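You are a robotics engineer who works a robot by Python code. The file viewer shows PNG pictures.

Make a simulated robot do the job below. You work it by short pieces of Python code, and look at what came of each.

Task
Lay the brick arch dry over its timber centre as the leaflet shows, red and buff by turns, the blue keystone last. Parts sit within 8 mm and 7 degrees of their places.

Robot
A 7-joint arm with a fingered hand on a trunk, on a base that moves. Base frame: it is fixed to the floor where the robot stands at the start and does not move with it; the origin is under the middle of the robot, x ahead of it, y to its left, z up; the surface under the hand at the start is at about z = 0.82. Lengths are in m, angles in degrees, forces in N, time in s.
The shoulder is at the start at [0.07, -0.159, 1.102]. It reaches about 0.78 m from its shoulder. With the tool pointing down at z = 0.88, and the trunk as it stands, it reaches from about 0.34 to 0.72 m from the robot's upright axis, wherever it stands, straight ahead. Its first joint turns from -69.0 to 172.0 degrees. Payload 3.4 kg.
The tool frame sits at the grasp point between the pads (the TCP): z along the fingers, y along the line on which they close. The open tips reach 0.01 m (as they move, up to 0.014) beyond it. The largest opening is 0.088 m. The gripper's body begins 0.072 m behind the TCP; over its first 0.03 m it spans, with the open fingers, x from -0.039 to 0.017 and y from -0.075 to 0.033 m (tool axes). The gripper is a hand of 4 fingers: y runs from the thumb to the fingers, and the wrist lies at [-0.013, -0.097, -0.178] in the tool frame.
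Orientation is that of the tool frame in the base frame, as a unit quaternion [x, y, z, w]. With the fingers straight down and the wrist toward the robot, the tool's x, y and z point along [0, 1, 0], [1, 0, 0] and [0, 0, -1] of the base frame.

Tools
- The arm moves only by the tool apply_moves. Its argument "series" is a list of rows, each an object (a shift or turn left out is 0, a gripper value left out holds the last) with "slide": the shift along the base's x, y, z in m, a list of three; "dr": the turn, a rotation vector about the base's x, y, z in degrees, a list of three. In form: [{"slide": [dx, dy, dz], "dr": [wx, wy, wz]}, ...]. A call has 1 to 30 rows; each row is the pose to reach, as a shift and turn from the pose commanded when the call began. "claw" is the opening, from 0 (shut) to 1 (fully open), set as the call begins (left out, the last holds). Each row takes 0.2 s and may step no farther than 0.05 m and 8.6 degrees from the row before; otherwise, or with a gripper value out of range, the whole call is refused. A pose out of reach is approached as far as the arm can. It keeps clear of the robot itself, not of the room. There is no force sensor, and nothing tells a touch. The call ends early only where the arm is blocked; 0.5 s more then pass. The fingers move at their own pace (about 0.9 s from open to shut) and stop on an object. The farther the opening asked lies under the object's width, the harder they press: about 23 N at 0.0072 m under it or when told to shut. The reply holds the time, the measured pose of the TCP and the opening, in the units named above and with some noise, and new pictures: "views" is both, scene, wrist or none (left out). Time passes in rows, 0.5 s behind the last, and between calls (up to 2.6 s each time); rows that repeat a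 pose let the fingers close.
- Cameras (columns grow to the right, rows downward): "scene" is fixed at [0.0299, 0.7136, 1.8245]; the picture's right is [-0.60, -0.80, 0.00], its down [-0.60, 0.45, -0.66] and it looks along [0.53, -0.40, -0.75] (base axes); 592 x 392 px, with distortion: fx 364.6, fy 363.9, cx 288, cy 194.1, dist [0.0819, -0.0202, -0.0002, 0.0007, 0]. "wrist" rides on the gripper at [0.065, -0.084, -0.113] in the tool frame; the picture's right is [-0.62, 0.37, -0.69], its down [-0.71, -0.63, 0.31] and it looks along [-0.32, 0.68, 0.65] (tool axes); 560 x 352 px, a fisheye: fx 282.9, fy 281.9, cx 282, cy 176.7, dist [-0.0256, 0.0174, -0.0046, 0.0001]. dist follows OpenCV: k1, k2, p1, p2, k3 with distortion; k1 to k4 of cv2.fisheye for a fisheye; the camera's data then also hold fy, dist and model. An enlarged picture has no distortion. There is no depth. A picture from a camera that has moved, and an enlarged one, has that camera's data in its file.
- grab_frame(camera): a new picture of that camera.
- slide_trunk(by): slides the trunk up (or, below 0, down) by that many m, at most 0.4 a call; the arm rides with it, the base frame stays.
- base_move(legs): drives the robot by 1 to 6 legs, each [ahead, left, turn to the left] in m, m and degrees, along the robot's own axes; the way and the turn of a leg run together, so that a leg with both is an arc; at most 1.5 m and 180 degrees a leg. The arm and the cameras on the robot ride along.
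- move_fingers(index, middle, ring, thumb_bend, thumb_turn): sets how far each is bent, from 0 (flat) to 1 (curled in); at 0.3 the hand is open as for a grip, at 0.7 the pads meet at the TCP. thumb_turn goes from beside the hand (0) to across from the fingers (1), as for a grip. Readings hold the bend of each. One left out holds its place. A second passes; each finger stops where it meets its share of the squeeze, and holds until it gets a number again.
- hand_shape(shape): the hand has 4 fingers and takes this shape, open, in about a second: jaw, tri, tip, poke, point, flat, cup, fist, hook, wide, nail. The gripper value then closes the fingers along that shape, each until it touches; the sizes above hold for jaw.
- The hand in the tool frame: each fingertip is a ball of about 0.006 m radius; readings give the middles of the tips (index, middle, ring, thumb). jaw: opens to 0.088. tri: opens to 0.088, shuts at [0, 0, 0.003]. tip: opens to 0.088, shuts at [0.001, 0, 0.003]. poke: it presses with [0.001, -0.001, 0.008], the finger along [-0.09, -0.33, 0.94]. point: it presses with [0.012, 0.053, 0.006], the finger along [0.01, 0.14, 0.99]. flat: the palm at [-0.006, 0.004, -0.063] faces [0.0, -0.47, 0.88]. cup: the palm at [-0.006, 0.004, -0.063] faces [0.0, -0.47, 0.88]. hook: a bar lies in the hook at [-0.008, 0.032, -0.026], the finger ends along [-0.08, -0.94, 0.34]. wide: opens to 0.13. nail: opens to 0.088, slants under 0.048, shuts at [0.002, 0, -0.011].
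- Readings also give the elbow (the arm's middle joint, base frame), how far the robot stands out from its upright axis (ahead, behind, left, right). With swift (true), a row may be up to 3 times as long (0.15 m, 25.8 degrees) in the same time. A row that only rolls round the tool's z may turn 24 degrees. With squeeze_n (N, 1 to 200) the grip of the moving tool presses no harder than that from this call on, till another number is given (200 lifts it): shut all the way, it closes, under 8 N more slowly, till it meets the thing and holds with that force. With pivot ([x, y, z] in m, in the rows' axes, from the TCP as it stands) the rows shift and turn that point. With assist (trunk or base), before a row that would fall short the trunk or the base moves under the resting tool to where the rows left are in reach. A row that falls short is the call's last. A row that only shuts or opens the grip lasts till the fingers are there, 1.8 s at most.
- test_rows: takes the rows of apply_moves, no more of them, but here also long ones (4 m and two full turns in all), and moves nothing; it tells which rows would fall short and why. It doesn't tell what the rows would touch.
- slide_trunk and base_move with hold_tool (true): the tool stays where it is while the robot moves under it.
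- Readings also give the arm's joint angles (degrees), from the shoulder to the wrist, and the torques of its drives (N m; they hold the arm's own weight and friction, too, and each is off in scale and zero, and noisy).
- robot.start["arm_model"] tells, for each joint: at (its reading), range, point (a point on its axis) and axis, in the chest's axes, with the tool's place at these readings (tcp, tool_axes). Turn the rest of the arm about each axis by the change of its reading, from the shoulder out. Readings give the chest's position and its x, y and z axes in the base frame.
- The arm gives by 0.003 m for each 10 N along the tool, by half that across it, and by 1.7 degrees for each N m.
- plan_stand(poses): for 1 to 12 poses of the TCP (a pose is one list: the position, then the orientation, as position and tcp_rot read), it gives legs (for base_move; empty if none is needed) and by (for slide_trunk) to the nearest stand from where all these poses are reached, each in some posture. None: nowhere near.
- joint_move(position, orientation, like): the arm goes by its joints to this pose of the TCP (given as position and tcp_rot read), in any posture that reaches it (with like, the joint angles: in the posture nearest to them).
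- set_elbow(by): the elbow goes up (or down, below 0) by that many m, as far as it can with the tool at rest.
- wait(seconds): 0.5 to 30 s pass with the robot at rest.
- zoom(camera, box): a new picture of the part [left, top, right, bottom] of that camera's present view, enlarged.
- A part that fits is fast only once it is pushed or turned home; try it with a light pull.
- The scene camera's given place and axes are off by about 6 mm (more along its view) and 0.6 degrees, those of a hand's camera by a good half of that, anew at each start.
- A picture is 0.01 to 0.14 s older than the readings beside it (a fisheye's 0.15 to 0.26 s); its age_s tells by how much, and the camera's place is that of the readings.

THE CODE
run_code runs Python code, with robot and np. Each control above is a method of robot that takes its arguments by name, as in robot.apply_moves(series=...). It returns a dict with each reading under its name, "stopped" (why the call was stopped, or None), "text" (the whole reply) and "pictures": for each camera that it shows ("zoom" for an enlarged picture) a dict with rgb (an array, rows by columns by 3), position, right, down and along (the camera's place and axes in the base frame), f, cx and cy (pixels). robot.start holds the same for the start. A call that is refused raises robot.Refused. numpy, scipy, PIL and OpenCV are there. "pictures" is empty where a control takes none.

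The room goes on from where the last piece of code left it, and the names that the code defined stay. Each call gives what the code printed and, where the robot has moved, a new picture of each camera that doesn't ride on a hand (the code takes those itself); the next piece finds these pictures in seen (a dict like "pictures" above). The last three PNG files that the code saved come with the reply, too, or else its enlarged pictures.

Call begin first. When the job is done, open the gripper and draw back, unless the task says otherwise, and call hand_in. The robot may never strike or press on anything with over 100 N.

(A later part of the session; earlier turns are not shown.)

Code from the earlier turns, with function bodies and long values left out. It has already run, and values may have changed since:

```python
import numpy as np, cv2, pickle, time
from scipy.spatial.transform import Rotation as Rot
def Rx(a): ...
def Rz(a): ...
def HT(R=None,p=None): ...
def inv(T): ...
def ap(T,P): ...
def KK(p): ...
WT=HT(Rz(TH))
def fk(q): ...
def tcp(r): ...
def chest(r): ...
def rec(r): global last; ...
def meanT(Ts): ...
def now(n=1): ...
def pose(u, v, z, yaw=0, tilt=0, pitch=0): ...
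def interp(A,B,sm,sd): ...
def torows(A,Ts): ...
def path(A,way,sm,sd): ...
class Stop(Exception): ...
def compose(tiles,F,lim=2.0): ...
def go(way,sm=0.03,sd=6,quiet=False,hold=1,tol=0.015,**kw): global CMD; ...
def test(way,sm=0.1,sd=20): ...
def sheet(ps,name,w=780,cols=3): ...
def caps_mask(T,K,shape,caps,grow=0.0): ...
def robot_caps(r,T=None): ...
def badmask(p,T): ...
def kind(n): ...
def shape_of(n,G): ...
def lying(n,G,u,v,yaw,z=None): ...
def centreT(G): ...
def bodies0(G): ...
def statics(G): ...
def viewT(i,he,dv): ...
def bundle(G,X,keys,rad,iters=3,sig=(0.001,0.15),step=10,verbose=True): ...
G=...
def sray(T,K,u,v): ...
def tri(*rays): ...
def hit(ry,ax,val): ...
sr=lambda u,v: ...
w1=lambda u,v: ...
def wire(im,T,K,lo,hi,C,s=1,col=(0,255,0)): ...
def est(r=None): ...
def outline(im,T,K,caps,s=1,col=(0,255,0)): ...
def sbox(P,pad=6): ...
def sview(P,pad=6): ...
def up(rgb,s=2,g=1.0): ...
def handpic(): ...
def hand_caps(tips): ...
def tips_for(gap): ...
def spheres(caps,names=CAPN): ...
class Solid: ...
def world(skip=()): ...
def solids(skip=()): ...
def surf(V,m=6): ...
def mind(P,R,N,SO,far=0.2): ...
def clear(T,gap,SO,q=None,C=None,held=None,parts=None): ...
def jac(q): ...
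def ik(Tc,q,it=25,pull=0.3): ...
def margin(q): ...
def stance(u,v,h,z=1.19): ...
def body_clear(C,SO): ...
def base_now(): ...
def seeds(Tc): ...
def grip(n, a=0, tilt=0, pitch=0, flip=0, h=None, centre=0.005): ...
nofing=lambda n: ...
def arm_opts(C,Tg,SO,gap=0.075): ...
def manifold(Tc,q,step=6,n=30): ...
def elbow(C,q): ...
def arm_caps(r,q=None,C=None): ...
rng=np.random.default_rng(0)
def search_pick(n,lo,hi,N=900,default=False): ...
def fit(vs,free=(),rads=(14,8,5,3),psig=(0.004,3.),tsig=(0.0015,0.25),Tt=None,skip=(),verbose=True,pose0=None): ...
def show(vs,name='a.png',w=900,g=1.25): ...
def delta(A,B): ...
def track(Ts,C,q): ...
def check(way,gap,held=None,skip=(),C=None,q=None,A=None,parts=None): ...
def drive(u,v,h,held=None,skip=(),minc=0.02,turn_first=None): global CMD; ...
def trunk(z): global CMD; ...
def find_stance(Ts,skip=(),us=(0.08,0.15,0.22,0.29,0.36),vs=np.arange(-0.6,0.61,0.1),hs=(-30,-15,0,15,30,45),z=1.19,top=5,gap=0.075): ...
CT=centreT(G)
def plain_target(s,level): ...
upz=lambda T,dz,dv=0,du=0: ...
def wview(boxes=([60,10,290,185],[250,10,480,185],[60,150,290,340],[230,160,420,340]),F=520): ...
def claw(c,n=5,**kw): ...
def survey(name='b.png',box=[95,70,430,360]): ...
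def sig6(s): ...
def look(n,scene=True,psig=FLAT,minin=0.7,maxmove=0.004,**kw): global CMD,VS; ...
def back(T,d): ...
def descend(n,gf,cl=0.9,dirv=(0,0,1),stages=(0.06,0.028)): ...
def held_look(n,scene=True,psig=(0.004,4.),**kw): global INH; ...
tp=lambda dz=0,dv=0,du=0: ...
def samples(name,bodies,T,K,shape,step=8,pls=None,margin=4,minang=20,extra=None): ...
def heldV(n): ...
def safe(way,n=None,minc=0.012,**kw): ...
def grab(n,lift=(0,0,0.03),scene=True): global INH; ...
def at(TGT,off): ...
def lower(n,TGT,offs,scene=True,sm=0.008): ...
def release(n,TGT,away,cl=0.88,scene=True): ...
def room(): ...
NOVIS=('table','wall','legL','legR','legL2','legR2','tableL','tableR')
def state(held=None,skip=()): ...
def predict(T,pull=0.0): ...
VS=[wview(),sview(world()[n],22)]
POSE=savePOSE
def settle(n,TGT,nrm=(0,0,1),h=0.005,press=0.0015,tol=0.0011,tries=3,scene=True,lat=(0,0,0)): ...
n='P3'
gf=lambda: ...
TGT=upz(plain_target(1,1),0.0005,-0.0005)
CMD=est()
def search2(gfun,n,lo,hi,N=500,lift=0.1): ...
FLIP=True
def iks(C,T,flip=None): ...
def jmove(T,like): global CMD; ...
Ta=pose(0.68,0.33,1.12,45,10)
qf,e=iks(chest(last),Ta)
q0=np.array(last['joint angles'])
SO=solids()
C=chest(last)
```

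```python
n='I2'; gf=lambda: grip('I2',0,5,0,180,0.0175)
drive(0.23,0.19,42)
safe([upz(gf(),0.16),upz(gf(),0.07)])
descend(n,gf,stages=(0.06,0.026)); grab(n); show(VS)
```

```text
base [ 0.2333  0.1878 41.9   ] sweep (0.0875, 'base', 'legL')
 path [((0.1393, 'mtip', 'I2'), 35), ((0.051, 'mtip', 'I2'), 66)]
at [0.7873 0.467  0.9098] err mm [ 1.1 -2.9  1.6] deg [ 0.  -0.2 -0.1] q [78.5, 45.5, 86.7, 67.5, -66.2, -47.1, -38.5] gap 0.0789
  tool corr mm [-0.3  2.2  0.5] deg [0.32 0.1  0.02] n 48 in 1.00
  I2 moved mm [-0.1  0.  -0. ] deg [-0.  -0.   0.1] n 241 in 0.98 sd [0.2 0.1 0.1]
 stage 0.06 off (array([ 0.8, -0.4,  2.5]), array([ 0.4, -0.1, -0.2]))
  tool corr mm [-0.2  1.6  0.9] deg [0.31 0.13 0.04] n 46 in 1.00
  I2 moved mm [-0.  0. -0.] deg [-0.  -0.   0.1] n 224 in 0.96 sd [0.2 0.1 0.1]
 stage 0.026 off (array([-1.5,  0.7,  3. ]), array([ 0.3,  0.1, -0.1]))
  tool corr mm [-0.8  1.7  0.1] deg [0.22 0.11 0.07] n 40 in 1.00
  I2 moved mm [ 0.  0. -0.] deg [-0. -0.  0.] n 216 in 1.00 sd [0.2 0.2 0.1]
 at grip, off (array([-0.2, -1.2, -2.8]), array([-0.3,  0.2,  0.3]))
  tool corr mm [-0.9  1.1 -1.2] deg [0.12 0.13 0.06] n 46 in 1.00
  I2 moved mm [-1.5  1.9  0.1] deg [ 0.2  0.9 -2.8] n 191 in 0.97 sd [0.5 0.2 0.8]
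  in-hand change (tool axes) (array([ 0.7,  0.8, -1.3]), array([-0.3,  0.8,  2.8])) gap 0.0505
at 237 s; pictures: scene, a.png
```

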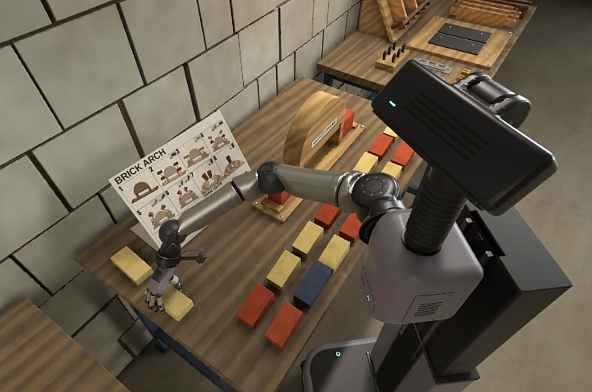

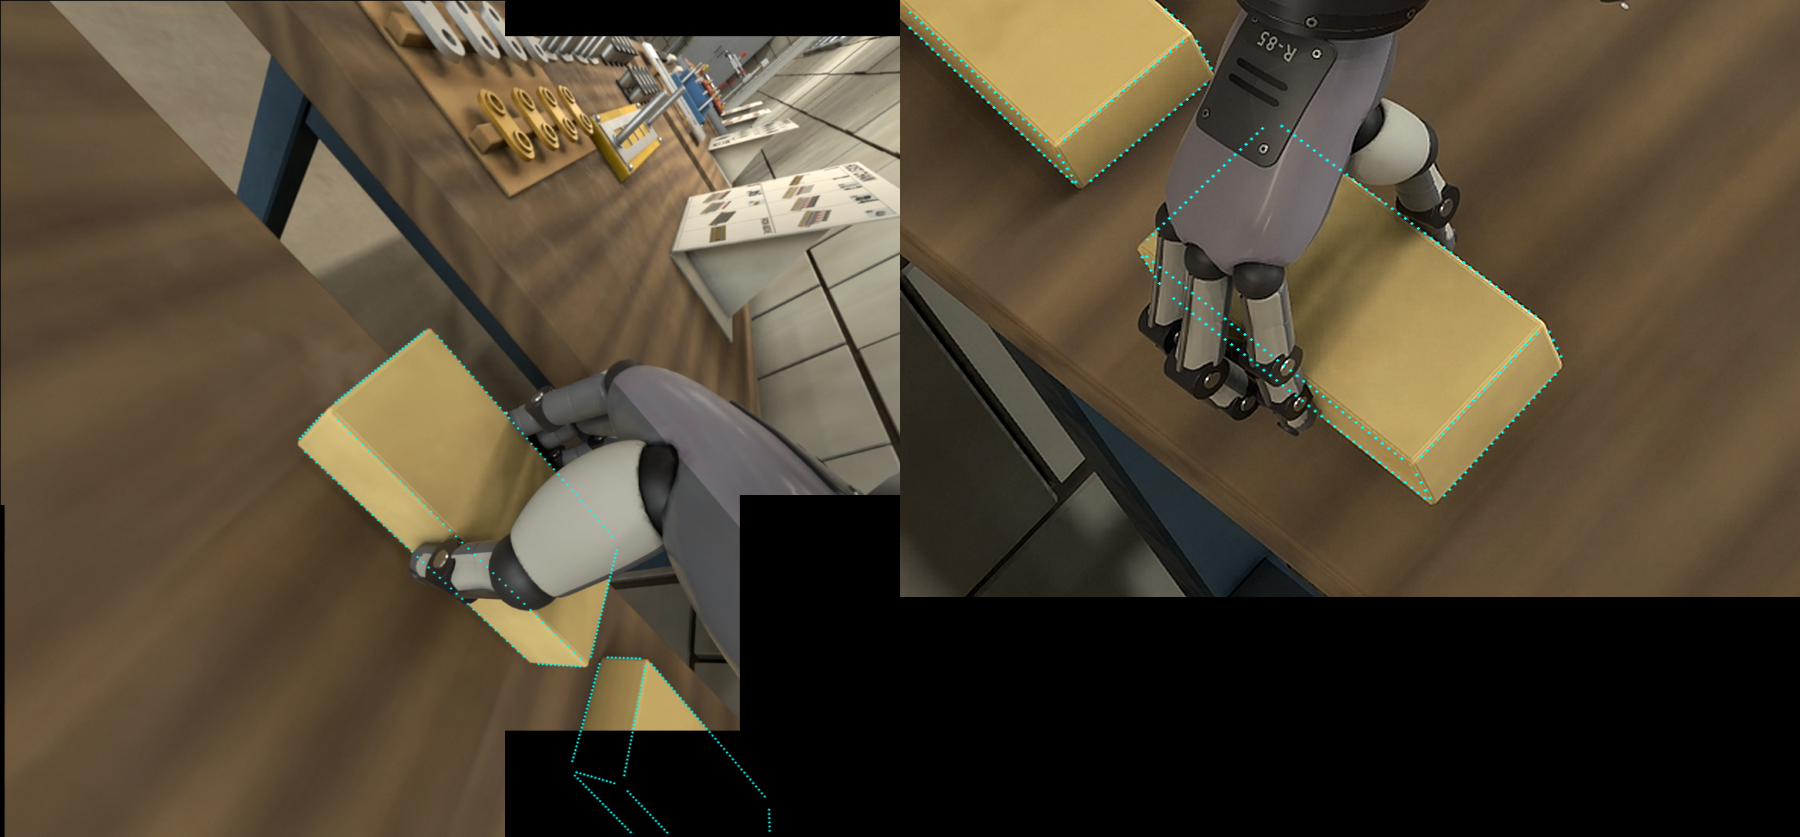

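```python
safe([upz(CMD,0.10),pose(0.58,0.42,1.05,42,5)],n)
drive(0.15,-0.42,0,heldV(n),[n],turn_first=True)
TGT=upz(plain_target(-1,2),0.0015,-0.0005)@HT(Rz(180))
safe([at(TGT,[-0.10,-0.03,0.12]),at(TGT,[0,-0.025,0.10]),at(TGT,[0,-0.012,0.045])],n,minc=0.008)
held_look(n); print(delta(POSE[n],TGT))
lower(n,TGT,[[0,-0.004,0.016]])
settle(n,TGT); show(VS)
```

```text
path [((0.0472, 'held', 'table'), 62), ((0.1346, 'held', 'table'), 5)]
at [0.5804 0.418  1.0509] err mm [ 0.4 -2.   0.9] deg [-0.3 -0.1  0.1] q [107.1, 55.8, 79.2, 138.8, -118.0, -77.5, 89.1] gap 0.0505
Traceback (most recent call last):
  File "code54", line 3, in <module>
    drive(0.15,-0.42,0,heldV(n),[n],turn_first=True)
    ~~~~~^^^^^^^^^^^^^^^^^^^^^^^^^^^^^^^^^^^^^^^^^^^
Stop: drive too tight {True: (-0.0003, 'base', 'legL'), False: (0.0568, 'base', 'legR')}
at 241 s; pictures: scene
```

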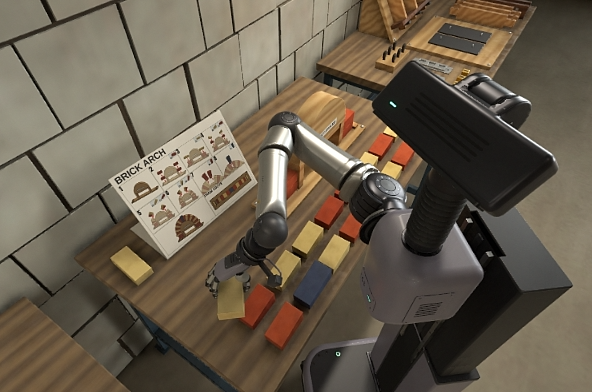

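```python
drive(0.15,-0.1,42,heldV(n),[n]); drive(0.15,-0.42,0,heldV(n),[n])
TGT=upz(plain_target(-1,2),0.0015,-0.0005)@HT(Rz(180))
safe([at(TGT,[-0.10,-0.03,0.12]),at(TGT,[0,-0.025,0.10]),at(TGT,[0,-0.012,0.045])],n,minc=0.008)
held_look(n); print(delta(POSE[n],TGT))
lower(n,TGT,[[0,-0.004,0.016]])
settle(n,TGT); show(VS)
```

```text
base [ 0.1495 -0.0933 42.    ] sweep (0.0872, 'base', 'legL')
base [ 0.1542 -0.4171  0.6   ] sweep (0.062, 'base', 'legR')
 path [((0.063, 'held', 'centre'), 9), ((0.0384, 'held', 'centre'), 29), ((0.0137, 'held', 'centre'), 49)]
at [ 0.7553 -0.4865  0.9849] err mm [-1.3 -0.4  0.6] deg [-0.1 -0.2  0. ] q [95.5, 39.1, 75.4, 91.9, -117.0, -54.5, 63.9] gap 0.0499
  tool corr mm [ 2.1 -3.2  0.3] deg [0.06 0.15 0.02] n 538 in 0.99
  I2 moved mm [ 2.5 -3.9 -0.8] deg [ 1.  -1.2  0.2] n 163 in 0.87 sd [0.3 0.2 0.4]
  in-hand change (tool axes) (array([-0.8,  0.3,  1. ]), array([-1.4,  0.9, -0.2])) gap 0.0499
(array([  0.8, -16.5,  44.2]), array([ 1. , -1.3,  0.1]))
  in-hand change (tool axes) (array([-0.4, -0.3,  0. ]), array([ 0.6, -1. , -1.7])) gap 0.0506
 at [0, -0.004, 0.016] brick off (array([ 0.8,  0.9, -1.3]), array([-0.9,  0.4,  1.7])) tq [13.36, -0.45, 6.7, -1.4, -0.37]
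  in-hand change (tool axes) (array([-0.2,  0.5,  0.2]), array([-0.4,  1. ,  0.3])) gap 0.0501
 at [0.    0.    0.005] brick off (array([ 1.1, -0.2, -1. ]), array([ 0.9, -0.1, -0.3])) tq [14.18, -0.26, 6.83, -0.73, -0.25]
  in-hand change (tool axes) (array([ 0.2, -0.1, -0.2]), array([-0.4,  0.7,  0.3])) gap 0.0501
 seated, brick off (array([ 0.4, -0.2,  2.3]), array([ 1.7, -0.5, -0.6])) tq [12.28, 0.23, 5.7, -1.09, -0.23]
at 254 s; pictures: scene, a.png
```

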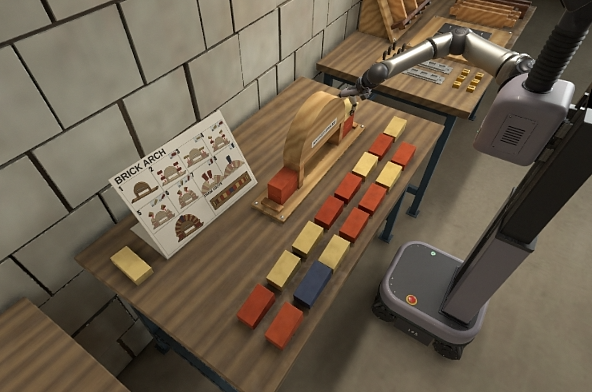

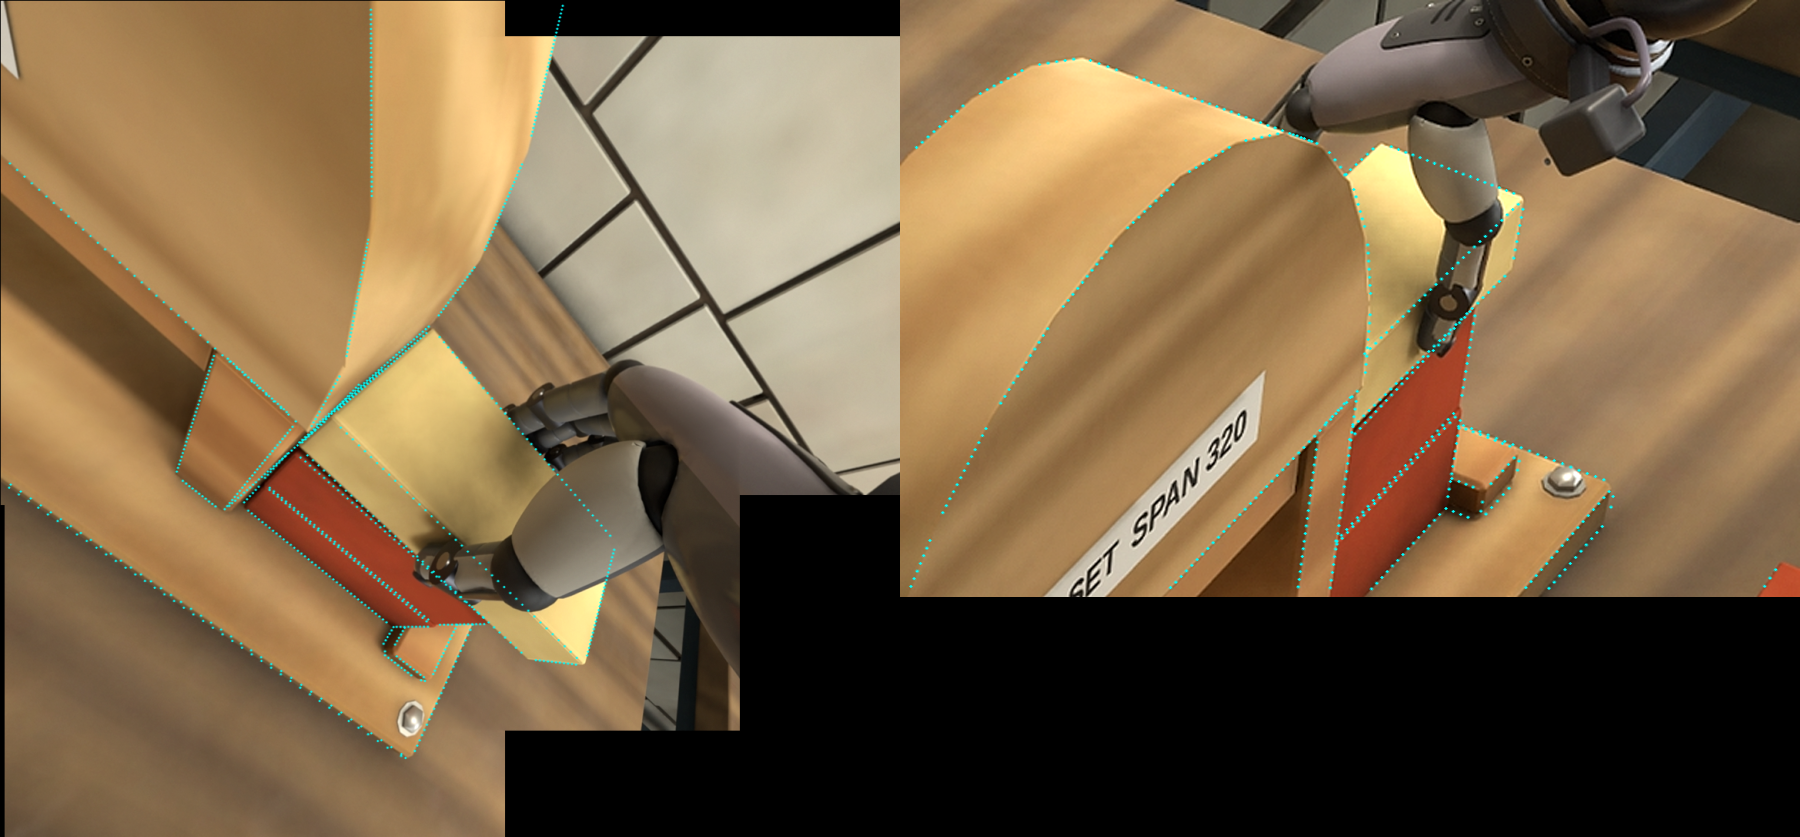

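```python
go(upz(CMD,-0.0015),quiet=True); held_look(n,psig=(0.001,1.)); print(delta(POSE[n],TGT),last['joint torques'])
release(n,TGT,[0,-0.01,0.05])
safe([upz(CMD,0.04,-0.02),pose(0.66,-0.53,1.05,0,15)])
VS=[wview(),sview(world()[n],22)]; Tc,Pc,info=fit(VS,['I2','P4'],psig=(0.002,0.002,0.003,1,1,1.5)); CMD=Tc
print(delta(Pc['I2'],TGT),delta(Pc['P4'],plain_target(-1,1))); POSE['I2']=Pc['I2']; show(VS)
```

```text
tool corr mm [ 1.3 -3.1  0.2] deg [0.19 0.2  0.07] n 565 in 0.99
  I2 moved mm [ 1.3 -3.   0.5] deg [-0.6  1.1 -0.1] n 168 in 0.90 sd [0.3 0.2 0.5]
  in-hand change (tool axes) (array([ 0.2, -0. , -0.3]), array([ 0.9, -0.8,  0.3])) gap 0.0496
(array([ 0.3, -0.6,  1.5]), array([ 0.9,  0.4, -0.8])) [11.74, 0.43, 5.22, -0.14, -0.09, 0.23, 0.01]
at [ 0.753  -0.4814  0.9888] err mm [-3.5  2.2 -2.9] deg [-0.2 -0.2 -0.1] q [98.7, 37.6, 74.1, 91.7, -113.9, -56.8, 65.6] gap 0.0775
  tool corr mm [ 0.7 -1.  -0.8] deg [0.08 0.12 0.1 ] n 494 in 0.99
  I2 moved mm [-0.1  0.1 -0.6] deg [-0.7  0.1 -0.1] n 187 in 0.98 sd [0.3 0.2 0.5]
PLACED I2 (array([ 0.2, -0.4,  0.9]), array([ 0.2,  0.5, -0.9]))
 path [((0.0355, 'mtip', 'I2'), 52), ((0.0641, 'mtip', 'I2'), 24)]
at [ 0.6587 -0.5276  1.0555] err mm [-1.3  2.4  5.5] deg [-0.  -0.4 -0. ] q [106.8, 63.7, 77.1, 119.6, -109.5, -57.6, 68.7] gap 0.0775
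  tool corr mm [ 1.2 -1.5  0.7] deg [-0.05  0.16  0.01] n 668 in 0.95
  I2 moved mm [-0.1  0.4  0. ] deg [-0.2 -0.2 -0.1] n 163 in 0.99 sd [0.3 0.3 0.5]
  P4 moved mm [ 0.4  0.4 -1.8] deg [ 0.6  1.2 -0.8] n 84 in 0.83 sd [0.6 0.5 1.1]
(array([ 0. , -0.1,  0.9]), array([ 0.1,  0.3, -1. ])) (array([ 1.5,  1.1, -1.1]), array([ 0.6,  1.2, -0.8]))
at 261 s; pictures: scene, a.png
```

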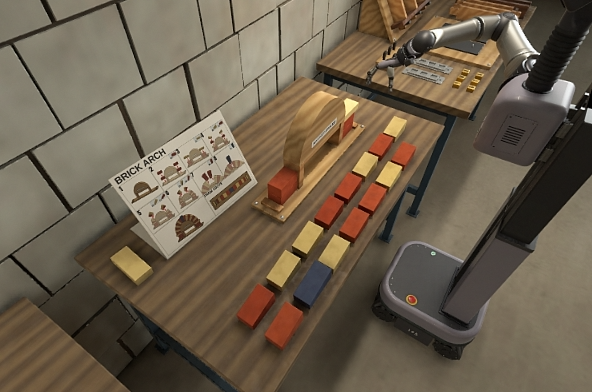

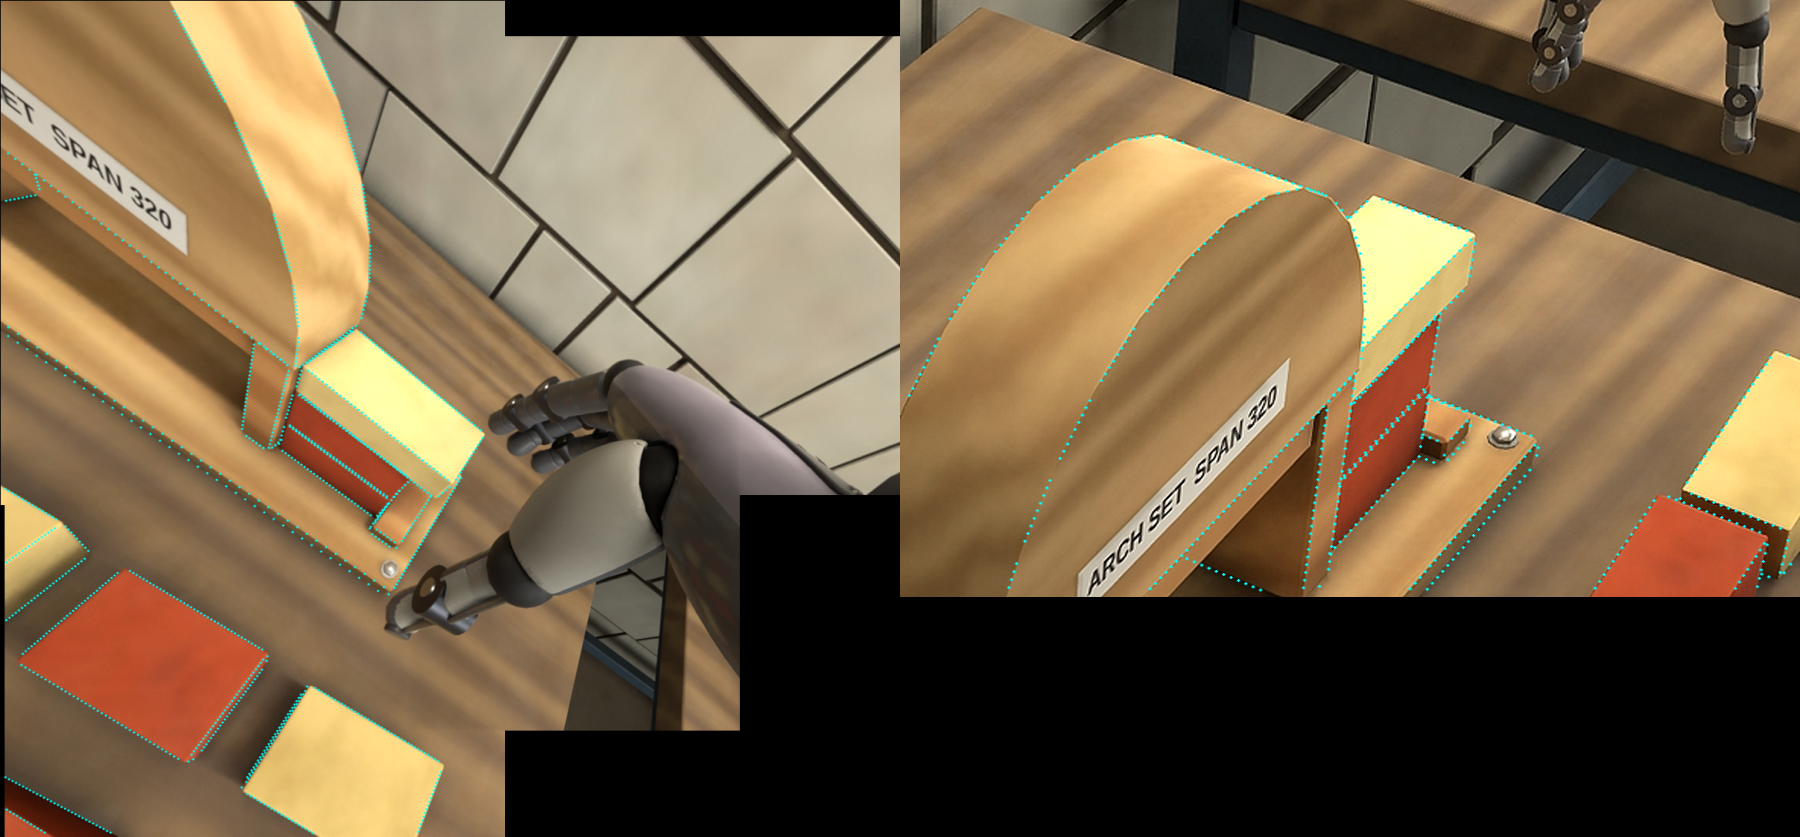

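```python
n='I1'; gf=lambda: grip('I1',-0.003,-30,0,180,0.019)
safe([pose(0.60,-0.45,1.10,0,0)])
drive(0.15,-0.1,40); drive(0.265,0.19,40); trunk(1.14)
print(find_stance([gf(),upz(gf(),0.1)],['I1'],us=(base_now()[0],),vs=(base_now()[1],),hs=(base_now()[2],),z=1.14))
safe([upz(gf(),0.2,0,-0.15),upz(gf(),0.14,0,-0.02),upz(gf(),0.07)]); state()
print(check([gf()],0.078,skip=[n]))
descend(n,gf,stages=(0.06,0.028)); state(); show(VS)
```

```text
path [((0.1012, 'rtip', 'I2'), 18)]
at [ 0.5985 -0.4481  1.0994] err mm [-1.5  1.9 -0.6] deg [ 0.1 -0.1 -0.1] q [115.0, 43.9, 81.9, 126.0, -106.8, -82.3, 84.4] gap 0.0775
base [ 0.1522 -0.1084 41.7   ] sweep (0.0578, 'base', 'legR')
base [ 0.2503  0.1931 40.1   ] sweep (0.0583, 'base', 'legL')
[]
 path [((0.1811, 'ttip', 'leaflet'), 20), ((0.0499, 'ttip', 'leaflet'), 48), ((0.0292, 'tdist', 'leaflet'), 47)]
at [0.9755 0.4503 0.9049] err mm [ 0.8 -1.  -1.8] deg [0.  0.1 0.1] q [86.7, 37.8, 78.4, 50.0, -83.2, -31.6, -43.8] gap 0.0775
  tcp [0.9757 0.4507 0.906 ] elbow [0.6885 0.1534 1.1251] chest z 1.145 arm (0.1029, 'fore', 'leaflet') hand (0.0601, 'flange', 'leaflet') q [86.7, 37.8, 78.4, 50.0, -83.2, -31.6, -43.8]
[((0.0056, 'itip', 'table'), 38, np.float64(0.0))]
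  tool corr mm [0.1 1.  1.3] deg [0.08 0.08 0.08] n 0 in 0.00
  I1 moved mm [-0.2 -0.  -0. ] deg [ 0.  -0.  -0.1] n 286 in 0.90 sd [0.2 0.1 0.1]
 stage 0.06 off (array([2.6, 1.4, 0.7]), array([-0. ,  0.2,  0.2]))
  tool corr mm [0.5 1.8 0. ] deg [0.26 0.02 0.05] n 0 in 0.00
  I1 moved mm [-0.1 -0.   0. ] deg [-0.  -0.  -0.1] n 243 in 0.99 sd [0.2 0.2 0.1]
 stage 0.028 off (array([ 0.5, -0.5, -1.1]), array([ 0.4, -0.2, -0.3]))
  tool corr mm [0.9 1.8 0.4] deg [0.1  0.11 0.07] n 0 in 0.00
  I1 moved mm [-0.   0.1  0. ] deg [-0. -0.  0.] n 228 in 0.95 sd [0.2 0.2 0.1]
 at grip, off (array([-0.9,  0.3,  0.8]), array([-0.3,  0.2,  0.2]))
  tcp [0.9727 0.4498 0.8372] elbow [0.6808 0.1714 1.0901] chest z 1.145 arm (0.0721, 'fore', 'leaflet') hand (0.0309, 'flange', 'leaflet') q [78.7, 33.4, 78.4, 42.3, -78.7, -25.2, -49.8]
at 278 s; pictures: scene, a.png
```

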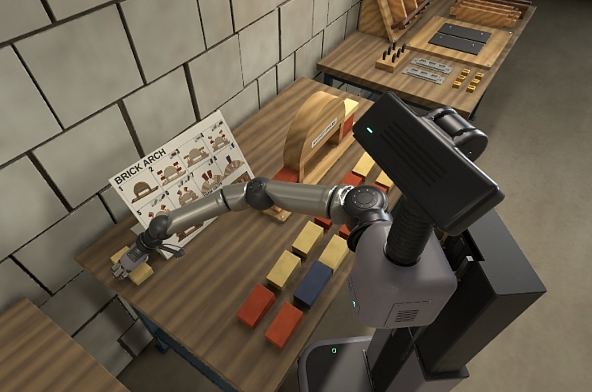

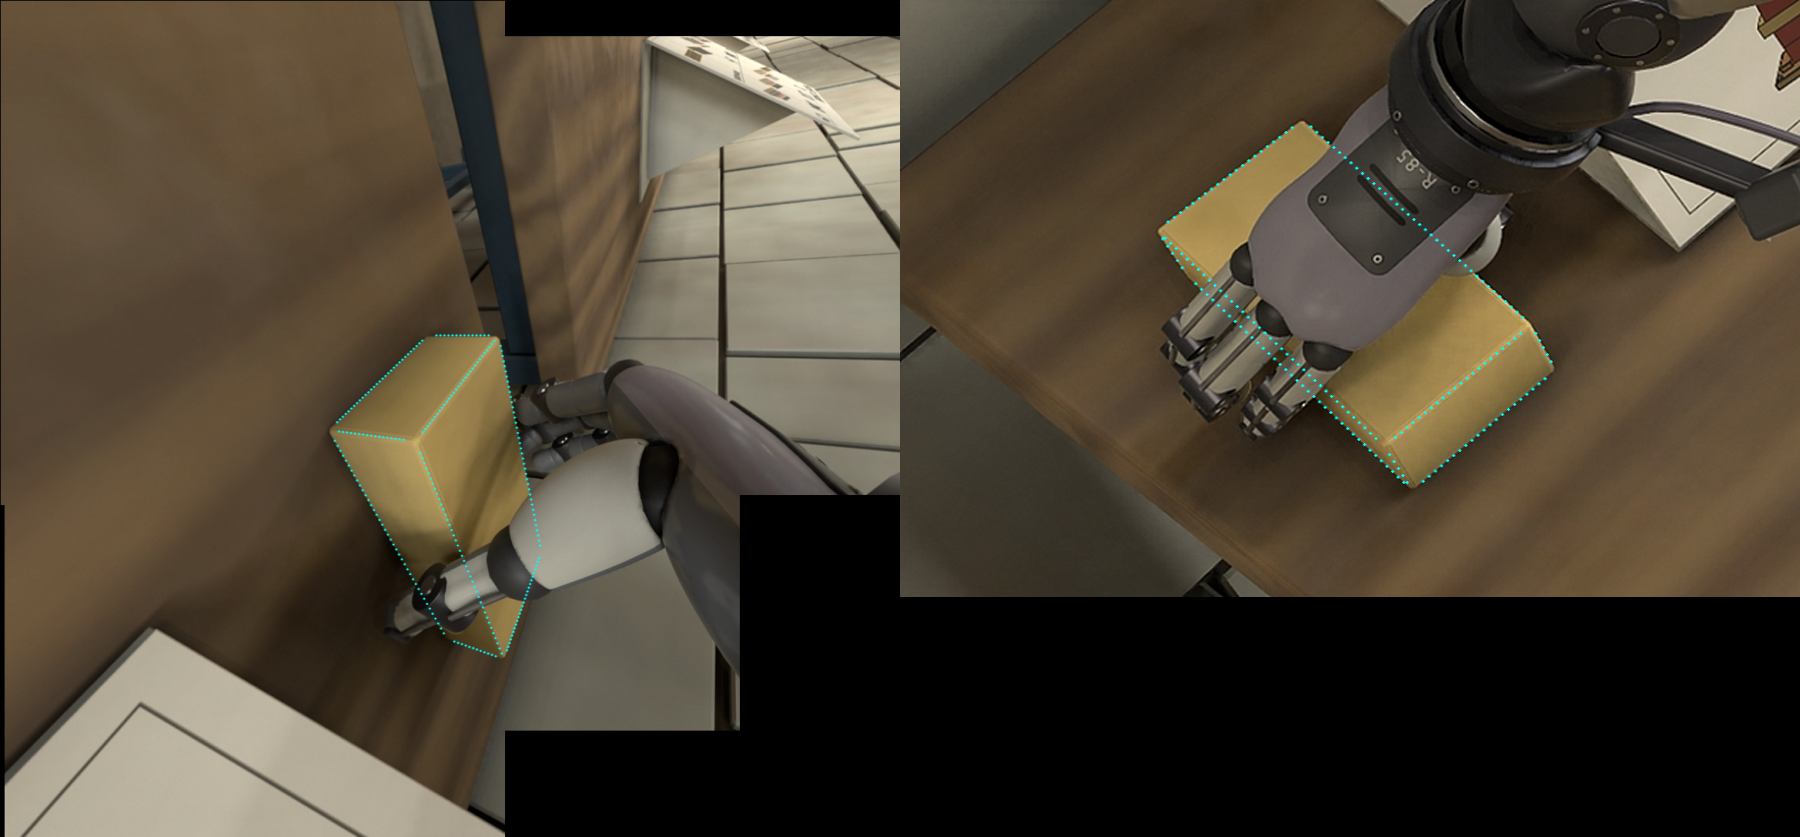

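```python
grab(n); print(last['fingertips'])
TGT=upz(plain_target(1,2),0.0024,0.0005)@HT(Rz(180))
safe([upz(CMD,0.06,0.0,-0.03),upz(CMD,0.12,0,-0.22),pose(0.66,0.42,1.05,35,-25)],n)
held_look(n)
print(find_stance([at(TGT,[0,0,0]),at(TGT,[0,0.03,0.1])],[n],z=1.14,top=4))
drive(0.15,0.08,40,heldV(n),[n]); drive(0.15,0.08,5,heldV(n),[n])
safe([at(TGT,[0,0.04,0.10]),at(TGT,[0,0.012,0.045])],n,minc=0.008)
held_look(n); print(delta(POSE[n],TGT)); show(VS)
```

```text
tool corr mm [-0.5  2.6 -0.8] deg [0.07 0.05 0.02] n 0 in 0.00
  I1 moved mm [-1.2  1.6  1.3] deg [ 1.1  1.3 -1.3] n 238 in 0.97 sd [0.9 0.3 1.1]
  in-hand change (tool axes) (array([-0.5, -1.1, -2.1]), array([-0.2,  1.3,  1.6])) gap 0.0458
[[0.0049, 0.0315, 0.0023], [-0.0084, 0.0312, 0.0029], [-0.0234, 0.0312, 0.0], [0.0018, -0.0311, 0.0029]]
 path [((0.04, 'tdist', 'leaflet'), 50), ((0.0462, 'held', 'leaflet'), 29), ((0.147, 'held', 'F1'), 15)]
at [0.6607 0.4188 1.049 ] err mm [ 0.7 -1.2 -1. ] deg [-0.3 -0.1  0.1] q [116.4, 35.0, 76.7, 120.1, -109.7, -101.0, 76.4] gap 0.0456
  tool corr mm [ 0.2  3.1 -0.8] deg [-0.03 -0.1   0.47] n 150 in 0.93
  I1 moved mm [ 0.5  2.8 -0.9] deg [0.5 1.3 1.1] n 220 in 0.91 sd [0.5 0.4 0.9]
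  in-hand change (tool axes) (array([-0.4,  0. ,  0.3]), array([ 0.5,  1.3, -0.9])) gap 0.0456
[(48.8, (0.15, 0.5, 0), [[96, 61, 70, 58, -114, -42, 2], [106, 61, 76, 64, -115, -57, -1]]), (41.8, (0.08, 0.4, 15), [[98, 69, 69, 62, -122, -49, 14], [107, 68, 77, 66, -122, -64, 8]]), (38.9, (0.08, 0.3, 0), [[94, 38, 72, 60, -125, -57, 27], [103, 36, 77, 61, -121, -68, 20]]), (36.5, (0.15, 0.4, 0), [[99, 60, 69, 77, -128, -53, 23], [107, 59, 76, 80, -123, -67, 17]])]
base [ 0.1561  0.0822 39.9   ] sweep (0.0672, 'base', 'legL')
base [0.1466 0.0787 5.7   ] sweep (0.113, 'held', 'centre')
 path [((0.053, 'held', 'centre'), 17), ((0.0138, 'held', 'centre'), 25)]
at [ 0.7636 -0.0077  0.9847] err mm [ 1.   1.9 -1.8] deg [ 0.1 -0.   0.2] q [108.0, 27.0, 64.0, 86.2, -120.0, -81.9, 57.2] gap 0.0452
  tool corr mm [1.8 2.7 2.3] deg [0.03 0.23 0.11] n 705 in 0.89
  I1 moved mm [1.6 2.7 2.1] deg [ 0.7 -0.   0.1] n 176 in 0.91 sd [0.4 0.4 0.5]
  in-hand change (tool axes) (array([ 0.1, -0.3,  0.1]), array([-0.2,  0.7,  0.2])) gap 0.0452
(array([ 1.4, 15.2, 45.7]), array([0.8, 0.1, 0.3]))
at 293 s; pictures: scene, a.png
```

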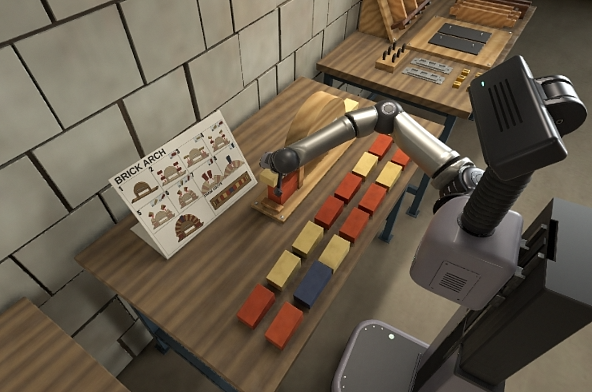

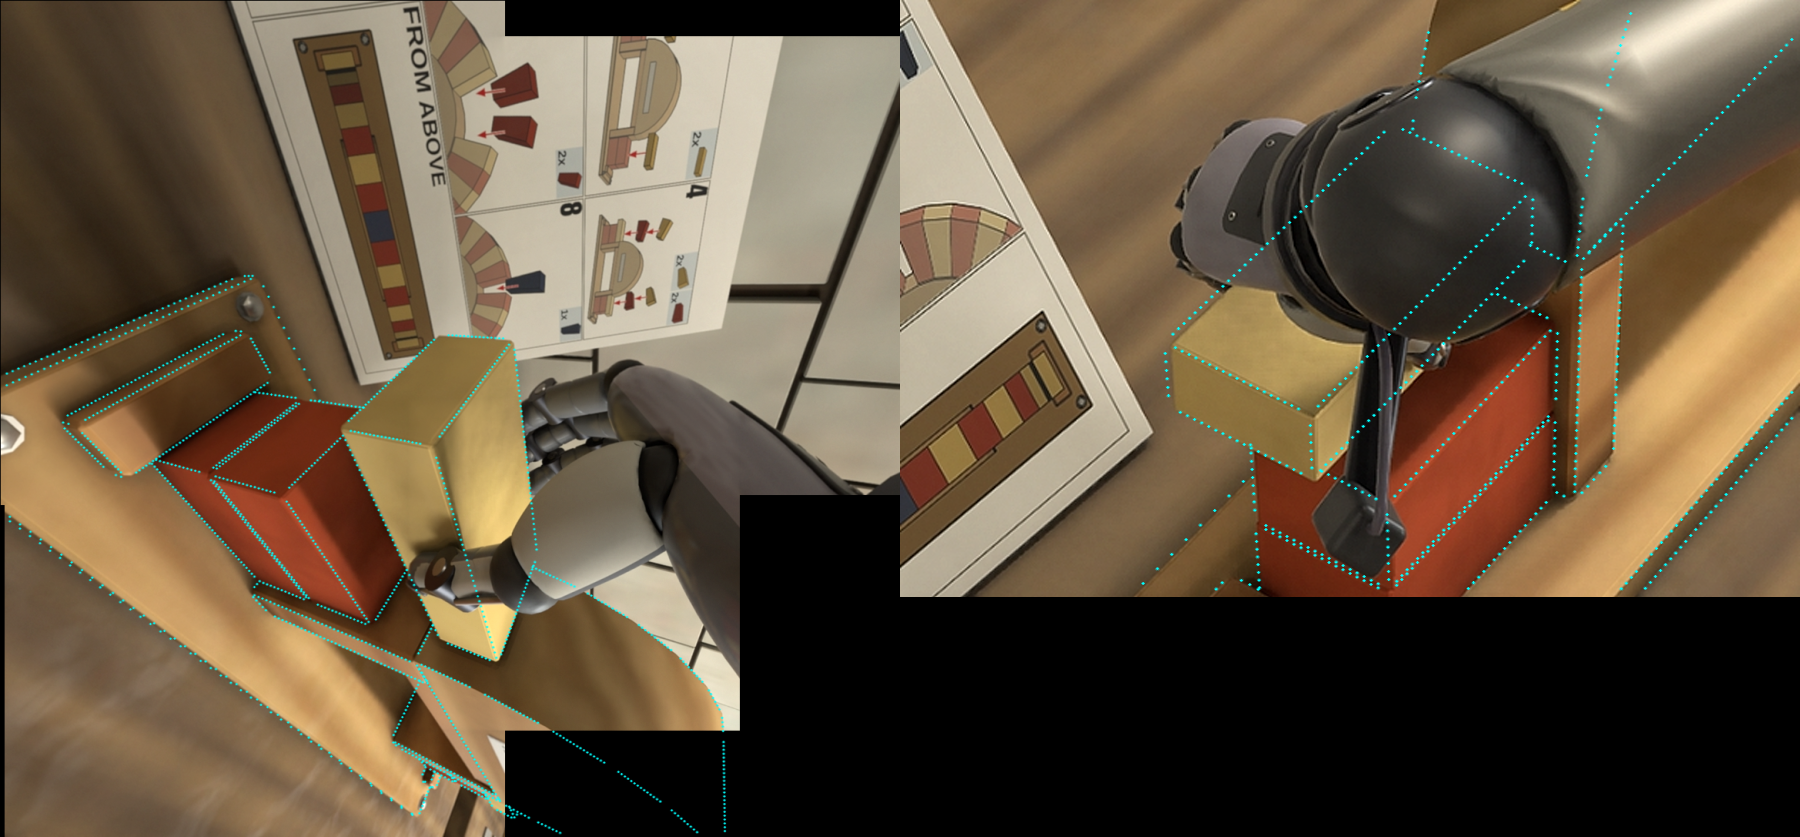

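```python
POSE['P3']=HT(Rz(1.5)@POSE['P3'][:3,:3],POSE['P3'][:3,3])
lower(n,TGT,[[0,0.004,0.016]])
settle(n,TGT,press=0.002); release(n,TGT,[0,0.025,0.05])
safe([upz(CMD,0.04,0.02),pose(0.62,0.02,1.03,0,-20)])
VS=[wview(),sview(np.vstack([world()[n],world()['P2']]),8)]; Tc,Pc,info=fit(VS,['I1','P3','P2'],psig=(0.002,0.002,0.003,0.3,0.3,1.5)); CMD=Tc
print(delta(Pc['I1'],TGT),delta(Pc['P3'],plain_target(1,1)),delta(Pc['P2'],plain_target(1,0))); POSE.update(Pc); show(VS)
```

```text
in-hand change (tool axes) (array([ 0.2, -0.1, -0.2]), array([-0.1,  0.1, -0. ])) gap 0.0452
 at [0, 0.004, 0.016] brick off (array([-0.2, -0. ,  0.2]), array([ 0.2, -0.4, -0.2])) tq [13.66, 0.23, 5.35, -2.5, -0.95]
  in-hand change (tool axes) (array([ 0.4, -0.1, -0.4]), array([ 0.1, -1.3, -0.2])) gap 0.0452
 at [0.    0.    0.005] brick off (array([-0.4,  1.3, -0. ]), array([-1.3,  0.3,  0. ])) tq [13.28, 0.56, 4.48, -3.66, -1.07]
  in-hand change (tool axes) (array([0.3, 0.1, 0.2]), array([ 0.1, -1.3, -0.1])) gap 0.0452
 at [0.    0.    0.005] brick off (array([ 0.1,  0.7, -1.8]), array([-1.9,  0.3,  0.3])) tq [13.88, 2.11, 4.22, -3.58, -1.1]
  in-hand change (tool axes) (array([0.3, 0. , 0.1]), array([ 0.1, -1.2, -0. ])) gap 0.0451
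 at [0.    0.    0.005] brick off (array([ 0.3,  0.5, -0.3]), array([-0.9,  0.2,  0.2])) tq [14.19, 3.05, 3.78, -3.65, -1.25]
at [ 0.7622 -0.022   0.9453] err mm [-1.1  0.5  5. ] deg [ 0.  -0.5  0.1] q [105.3, 29.5, 60.7, 87.9, -123.0, -76.7, 61.8] gap 0.0451
  in-hand change (tool axes) (array([-0.4, -0. , -0.5]), array([ 0.5, -1.8, -0.2])) gap 0.0451
 seated, brick off (array([0.2, 0.1, 3. ]), array([-2.6,  0.3,  0.2])) tq [10.07, 1.96, 1.95, -3.47, -0.25]
at [ 0.7611 -0.0264  0.941 ] err mm [-2.1 -3.8 -3.6] deg [-0.1 -0.  -0.3] q [105.1, 29.8, 60.4, 88.0, -123.2, -76.5, 62.0] gap 0.0774
at [ 0.7616 -0.0005  0.9895] err mm [-1.6 -3.  -5.1] deg [-0.1  0.1 -0.3] q [109.3, 26.6, 63.6, 86.1, -118.0, -80.9, 58.5] gap 0.0774
  tool corr mm [ 1.3  0.8 -0.5] deg [0.1  0.05 0.13] n 647 in 0.92
  I1 moved mm [ 0.2 -0.1 -2.6] deg [ 2.6  0.  -0.2] n 224 in 0.98 sd [0.3 0.4 0.5]
PLACED I1 (array([0.3, 0. , 0.4]), array([0.1, 0.4, 0. ]))
 path [((0.0393, 'itip', 'I1'), 28), ((0.0627, 'itip', 'I1'), 18)]
at [0.6199 0.0198 1.0303] err mm [-0.1 -0.2  0.3] deg [-0.1 -0.3 -0.2] q [118.0, 40.1, 71.8, 121.8, -111.1, -93.2, 78.4] gap 0.0774
  tool corr mm [ 1.9  0.6 -0.3] deg [-0.01 -0.07  0.18] n 953 in 0.94
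  I1 moved mm [ 0.3 -0.2 -0.4] deg [ 0.  -0.2  0.2] n 209 in 0.97 sd [0.3 0.4 0.5]
  P3 moved mm [-0.4  0.4  1. ] deg [ 0.1  0.2 -0.4] n 101 in 0.89 sd [0.5 0.6 0.8]
  P2 moved mm [-0.5 -0.1  1.2] deg [ 0.1  0.  -0.3] n 118 in 0.73 sd [0.6 0.6 0.9]
(array([ 0.6, -0.2, -0. ]), array([0.1, 0.1, 0.2])) (array([ 1. , -0.9,  1.7]), array([0.1, 0.2, 1.1])) (array([ 0.7, -1.1,  0.3]), array([ 0.1,  0. , -0.3]))
at 303 s; pictures: scene, a.png
```

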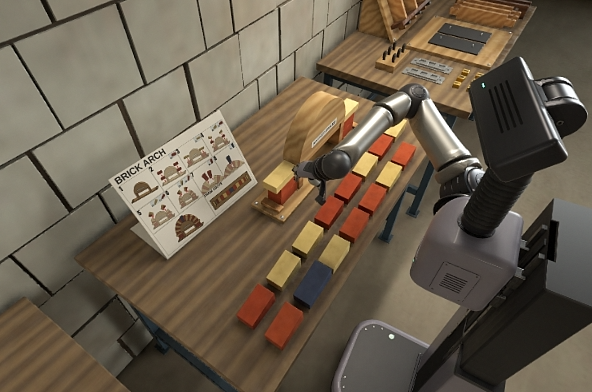

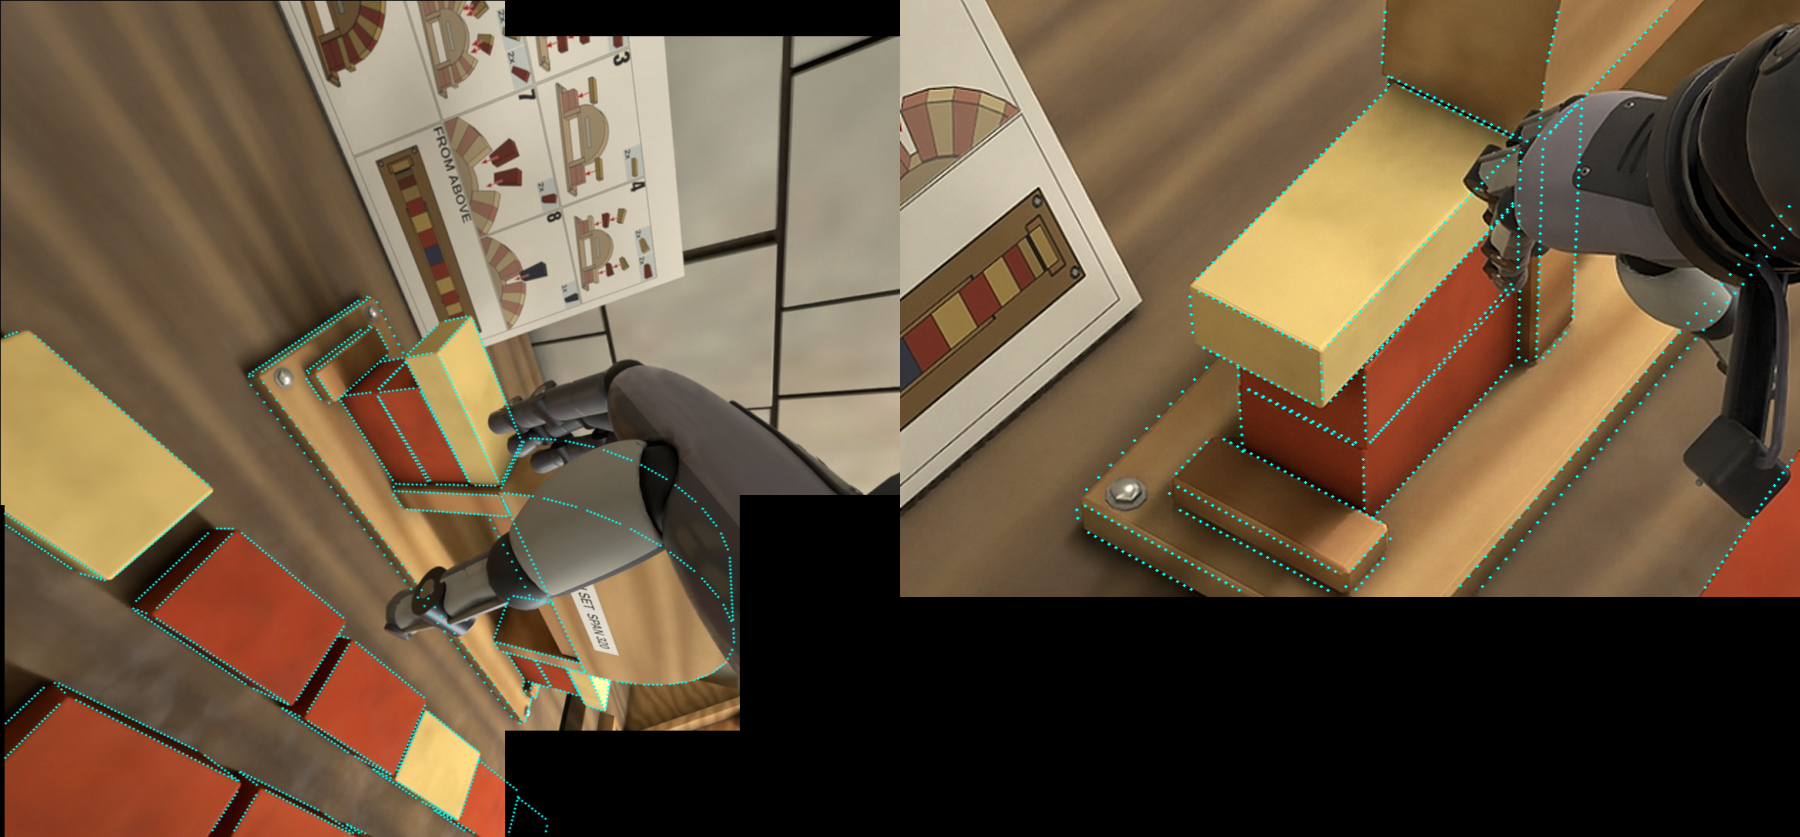

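```python
ZS=0.1355; APO=0.1612
def wedge_target(s,k,gap=0.001,key=False):
    th=12*k+6; l=G['lk'] if key else G['lw']; r=APO+gap+l/2
    R=(np.eye(3) if s>0 else Rz(180))@Rx(th)
    return CT@HT(R,np.array([0,0,ZS])+R[:,1]*r)
def wgrip(n,s,gam,a,b,centre=0.005):
    T=POSE[n]; ax=T[:3,1]; yaw=np.degrees(np.arctan2(-ax[0],ax[1]))+(180 if s<0 else 0)
    Tg=pose(*ap(T,[0,a,b]),yaw,-s*gam); Tg[:3,3]+=Tg[:3,0]*centre; return Tg
PLAN=[('F7',-1,0,8,0.004,0.002),('F1',1,0,10,0.004,0.002),('F8',-1,1,15,0.005,0.002),('F3',1,1,15,0.005,0.002),
('F4',-1,2,22,0.006,0.003),('N1',1,2,22,0.006,0.003),('F6',-1,3,28,0.008,0.004),('F2',1,3,30,0.008,0.003),
('F5',-1,4,32,0.010,0.005),('N4',1,4,35,0.010,0.003),('N6',-1,5,38,0.013,0.006),('N3',1,5,42,0.013,0.003),
('N7',-1,6,42,0.016,0.006),('N5',1,6,48,0.016,0.003),('N2',-1,7,45,0.028,0.008)]
savePOSE=dict(POSE)
body=lambda nme: nme in('palm','flange','wrist','cam'); prox=lambda nme: nme.endswith('prox')
for n,s,kk,gam,a,b in PLAN:
    Tg=wgrip(n,s,gam,a,b); inh=inv(Tg)@POSE[n]; SO=solids([n]); own={n:Solid(world()[n])}
    print(n,s,kk,'pick',clear(Tg,0.076,SO,parts=body),clear(Tg,0.076,SO),'own',clear(Tg,0.052,own,parts=body)[:2],clear(Tg,0.052,own,parts=prox)[:2],'tips',ap(inv(inh),tips_for(0.052)[[0,2,3]])[:,1:].round(3).tolist())
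    Tt=wedge_target(s,kk,key=(n=='N2')); Tp=Tt@inv(inh)
    print('      place',clear(Tp,0.076,SO,parts=body),clear(Tp,0.056,SO),'lean',round(np.degrees(np.arctan2(-Tp[1,2],-Tp[2,2]))))
    POSE[n]=Tt
POSE=savePOSE
```

```text
F7 -1 0 pick (0.059, 'flange', 'N7') (0.0132, 'mtip', 'table') own (0.0276, 'palm') (0.0033, 'rprox') tips [[-0.007, -0.001], [0.02, -0.006], [-0.002, -0.002]]
      place (0.0629, 'palm', 'centre') (0.0132, 'mtip', 'I2') lean -8
F1 1 0 pick (0.0542, 'palm', 'N1') (0.0112, 'iprox', 'N1') own (0.0302, 'palm') (0.0043, 'iprox') tips [[0.012, -0.006], [-0.014, 0.003], [0.007, -0.004]]
      place (0.0562, 'palm', 'centre') (0.0134, 'itip', 'I1') lean 10
F8 -1 1 pick (0.0756, 'palm', 'table') (0.0118, 'rtip', 'table') own (0.0218, 'palm') (0.0016, 'rprox') tips [[-0.006, 0.001], [0.02, -0.008], [-0.001, -0.001]]
      place (0.0717, 'palm', 'centre') (0.012, 'rtip', 'F7') lean -3
F3 1 1 pick (0.0237, 'wrist', 'F1') (0.011, 'iprox', 'N3') own (0.0268, 'palm') (0.0033, 'iprox') tips [[0.013, -0.006], [-0.013, 0.005], [0.008, -0.005]]
      place (0.0631, 'palm', 'centre') (0.013, 'itip', 'F1') lean 3
F4 -1 2 pick (0.0477, 'palm', 'F5') (0.0109, 'rtip', 'table') own (0.0176, 'palm') (-0.0001, 'rprox') tips [[-0.005, 0.003], [0.02, -0.009], [-0.001, 0.001]]
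      place (0.0727, 'palm', 'F8') (0.0112, 'rtip', 'F8') lean 2
N1 1 2 pick (0.0517, 'cam', 'F2') (0.0129, 'itip', 'table') own (0.0223, 'palm') (0.0023, 'iprox') tips [[0.012, -0.006], [-0.012, 0.008], [0.008, -0.004]]
      place (0.0726, 'palm', 'centre') (0.0131, 'itip', 'F3') lean -2
F6 -1 3 pick (0.0476, 'flange', 'N6') (0.0105, 'rtip', 'table') own (0.0158, 'palm') (-0.0016, 'rprox') tips [[-0.003, 0.005], [0.02, -0.009], [0.001, 0.003]]
      place (0.069, 'palm', 'F4') (0.0109, 'rtip', 'F4') lean 8
F2 1 3 pick (0.0454, 'palm', 'N2') (0.011, 'iprox', 'N2') own (0.0164, 'palm') (-0.0002, 'tprox') tips [[0.013, -0.007], [-0.009, 0.01], [0.009, -0.004]]
      place (0.0715, 'palm', 'N1') (0.0124, 'itip', 'N1') lean -6
F5 -1 4 pick (0.0475, 'flange', 'N5') (0.0107, 'rtip', 'table') own (0.0162, 'palm') (-0.0008, 'rprox') tips [[-0.001, 0.007], [0.022, -0.009], [0.003, 0.004]]
      place (0.0671, 'palm', 'F6') (0.0111, 'rtip', 'F6') lean 16
N4 1 4 pick (0.0397, 'palm', 'N5') (0.0116, 'itip', 'table') own (0.0144, 'palm') (-0.0031, 'tprox') tips [[0.014, -0.007], [-0.006, 0.012], [0.01, -0.004]]
      place (0.0678, 'palm', 'F2') (0.0121, 'itip', 'F2') lean -13
N6 -1 5 pick (0.029, 'palm', 'N7') (0.0106, 'rtip', 'table') own (0.0181, 'palm') (0.0014, 'rprox') tips [[0.002, 0.009], [0.023, -0.009], [0.006, 0.006]]
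      place (0.0639, 'palm', 'F5') (0.0111, 'rtip', 'F5') lean 22
N3 1 5 pick (0.0506, 'cam', 'table') (0.0112, 'itip', 'table') own (0.0145, 'palm') (-0.0067, 'tprox') tips [[0.016, -0.008], [-0.002, 0.013], [0.013, -0.004]]
      place (0.0629, 'palm', 'N4') (0.0118, 'itip', 'N4') lean -18
N7 -1 6 pick (0.0565, 'palm', 'table') (0.01, 'rtip', 'table') own (0.021, 'palm') (0.0009, 'mprox') tips [[0.006, 0.01], [0.025, -0.01], [0.009, 0.006]]
      place (0.0588, 'cam', 'N3') (0.0107, 'rtip', 'N6') lean 30
N5 1 6 pick (0.0365, 'cam', 'table') (0.011, 'itip', 'table') own (0.0174, 'palm') (-0.0048, 'tprox') tips [[0.018, -0.008], [0.002, 0.015], [0.015, -0.004]]
      place (0.0184, 'palm', 'N7') (0.0117, 'itip', 'N3') lean -24
N2 -1 7 pick (0.0574, 'palm', 'table') (0.0136, 'rtip', 'table') own (0.0226, 'palm') (0.0008, 'mprox') tips [[0.018, 0.013], [0.036, -0.008], [0.021, 0.009]]
      place (0.0299, 'palm', 'N5') (0.0014, 'tdist', 'N5') lean 39
at 303 s; pictures: none, as the robot has not moved
```

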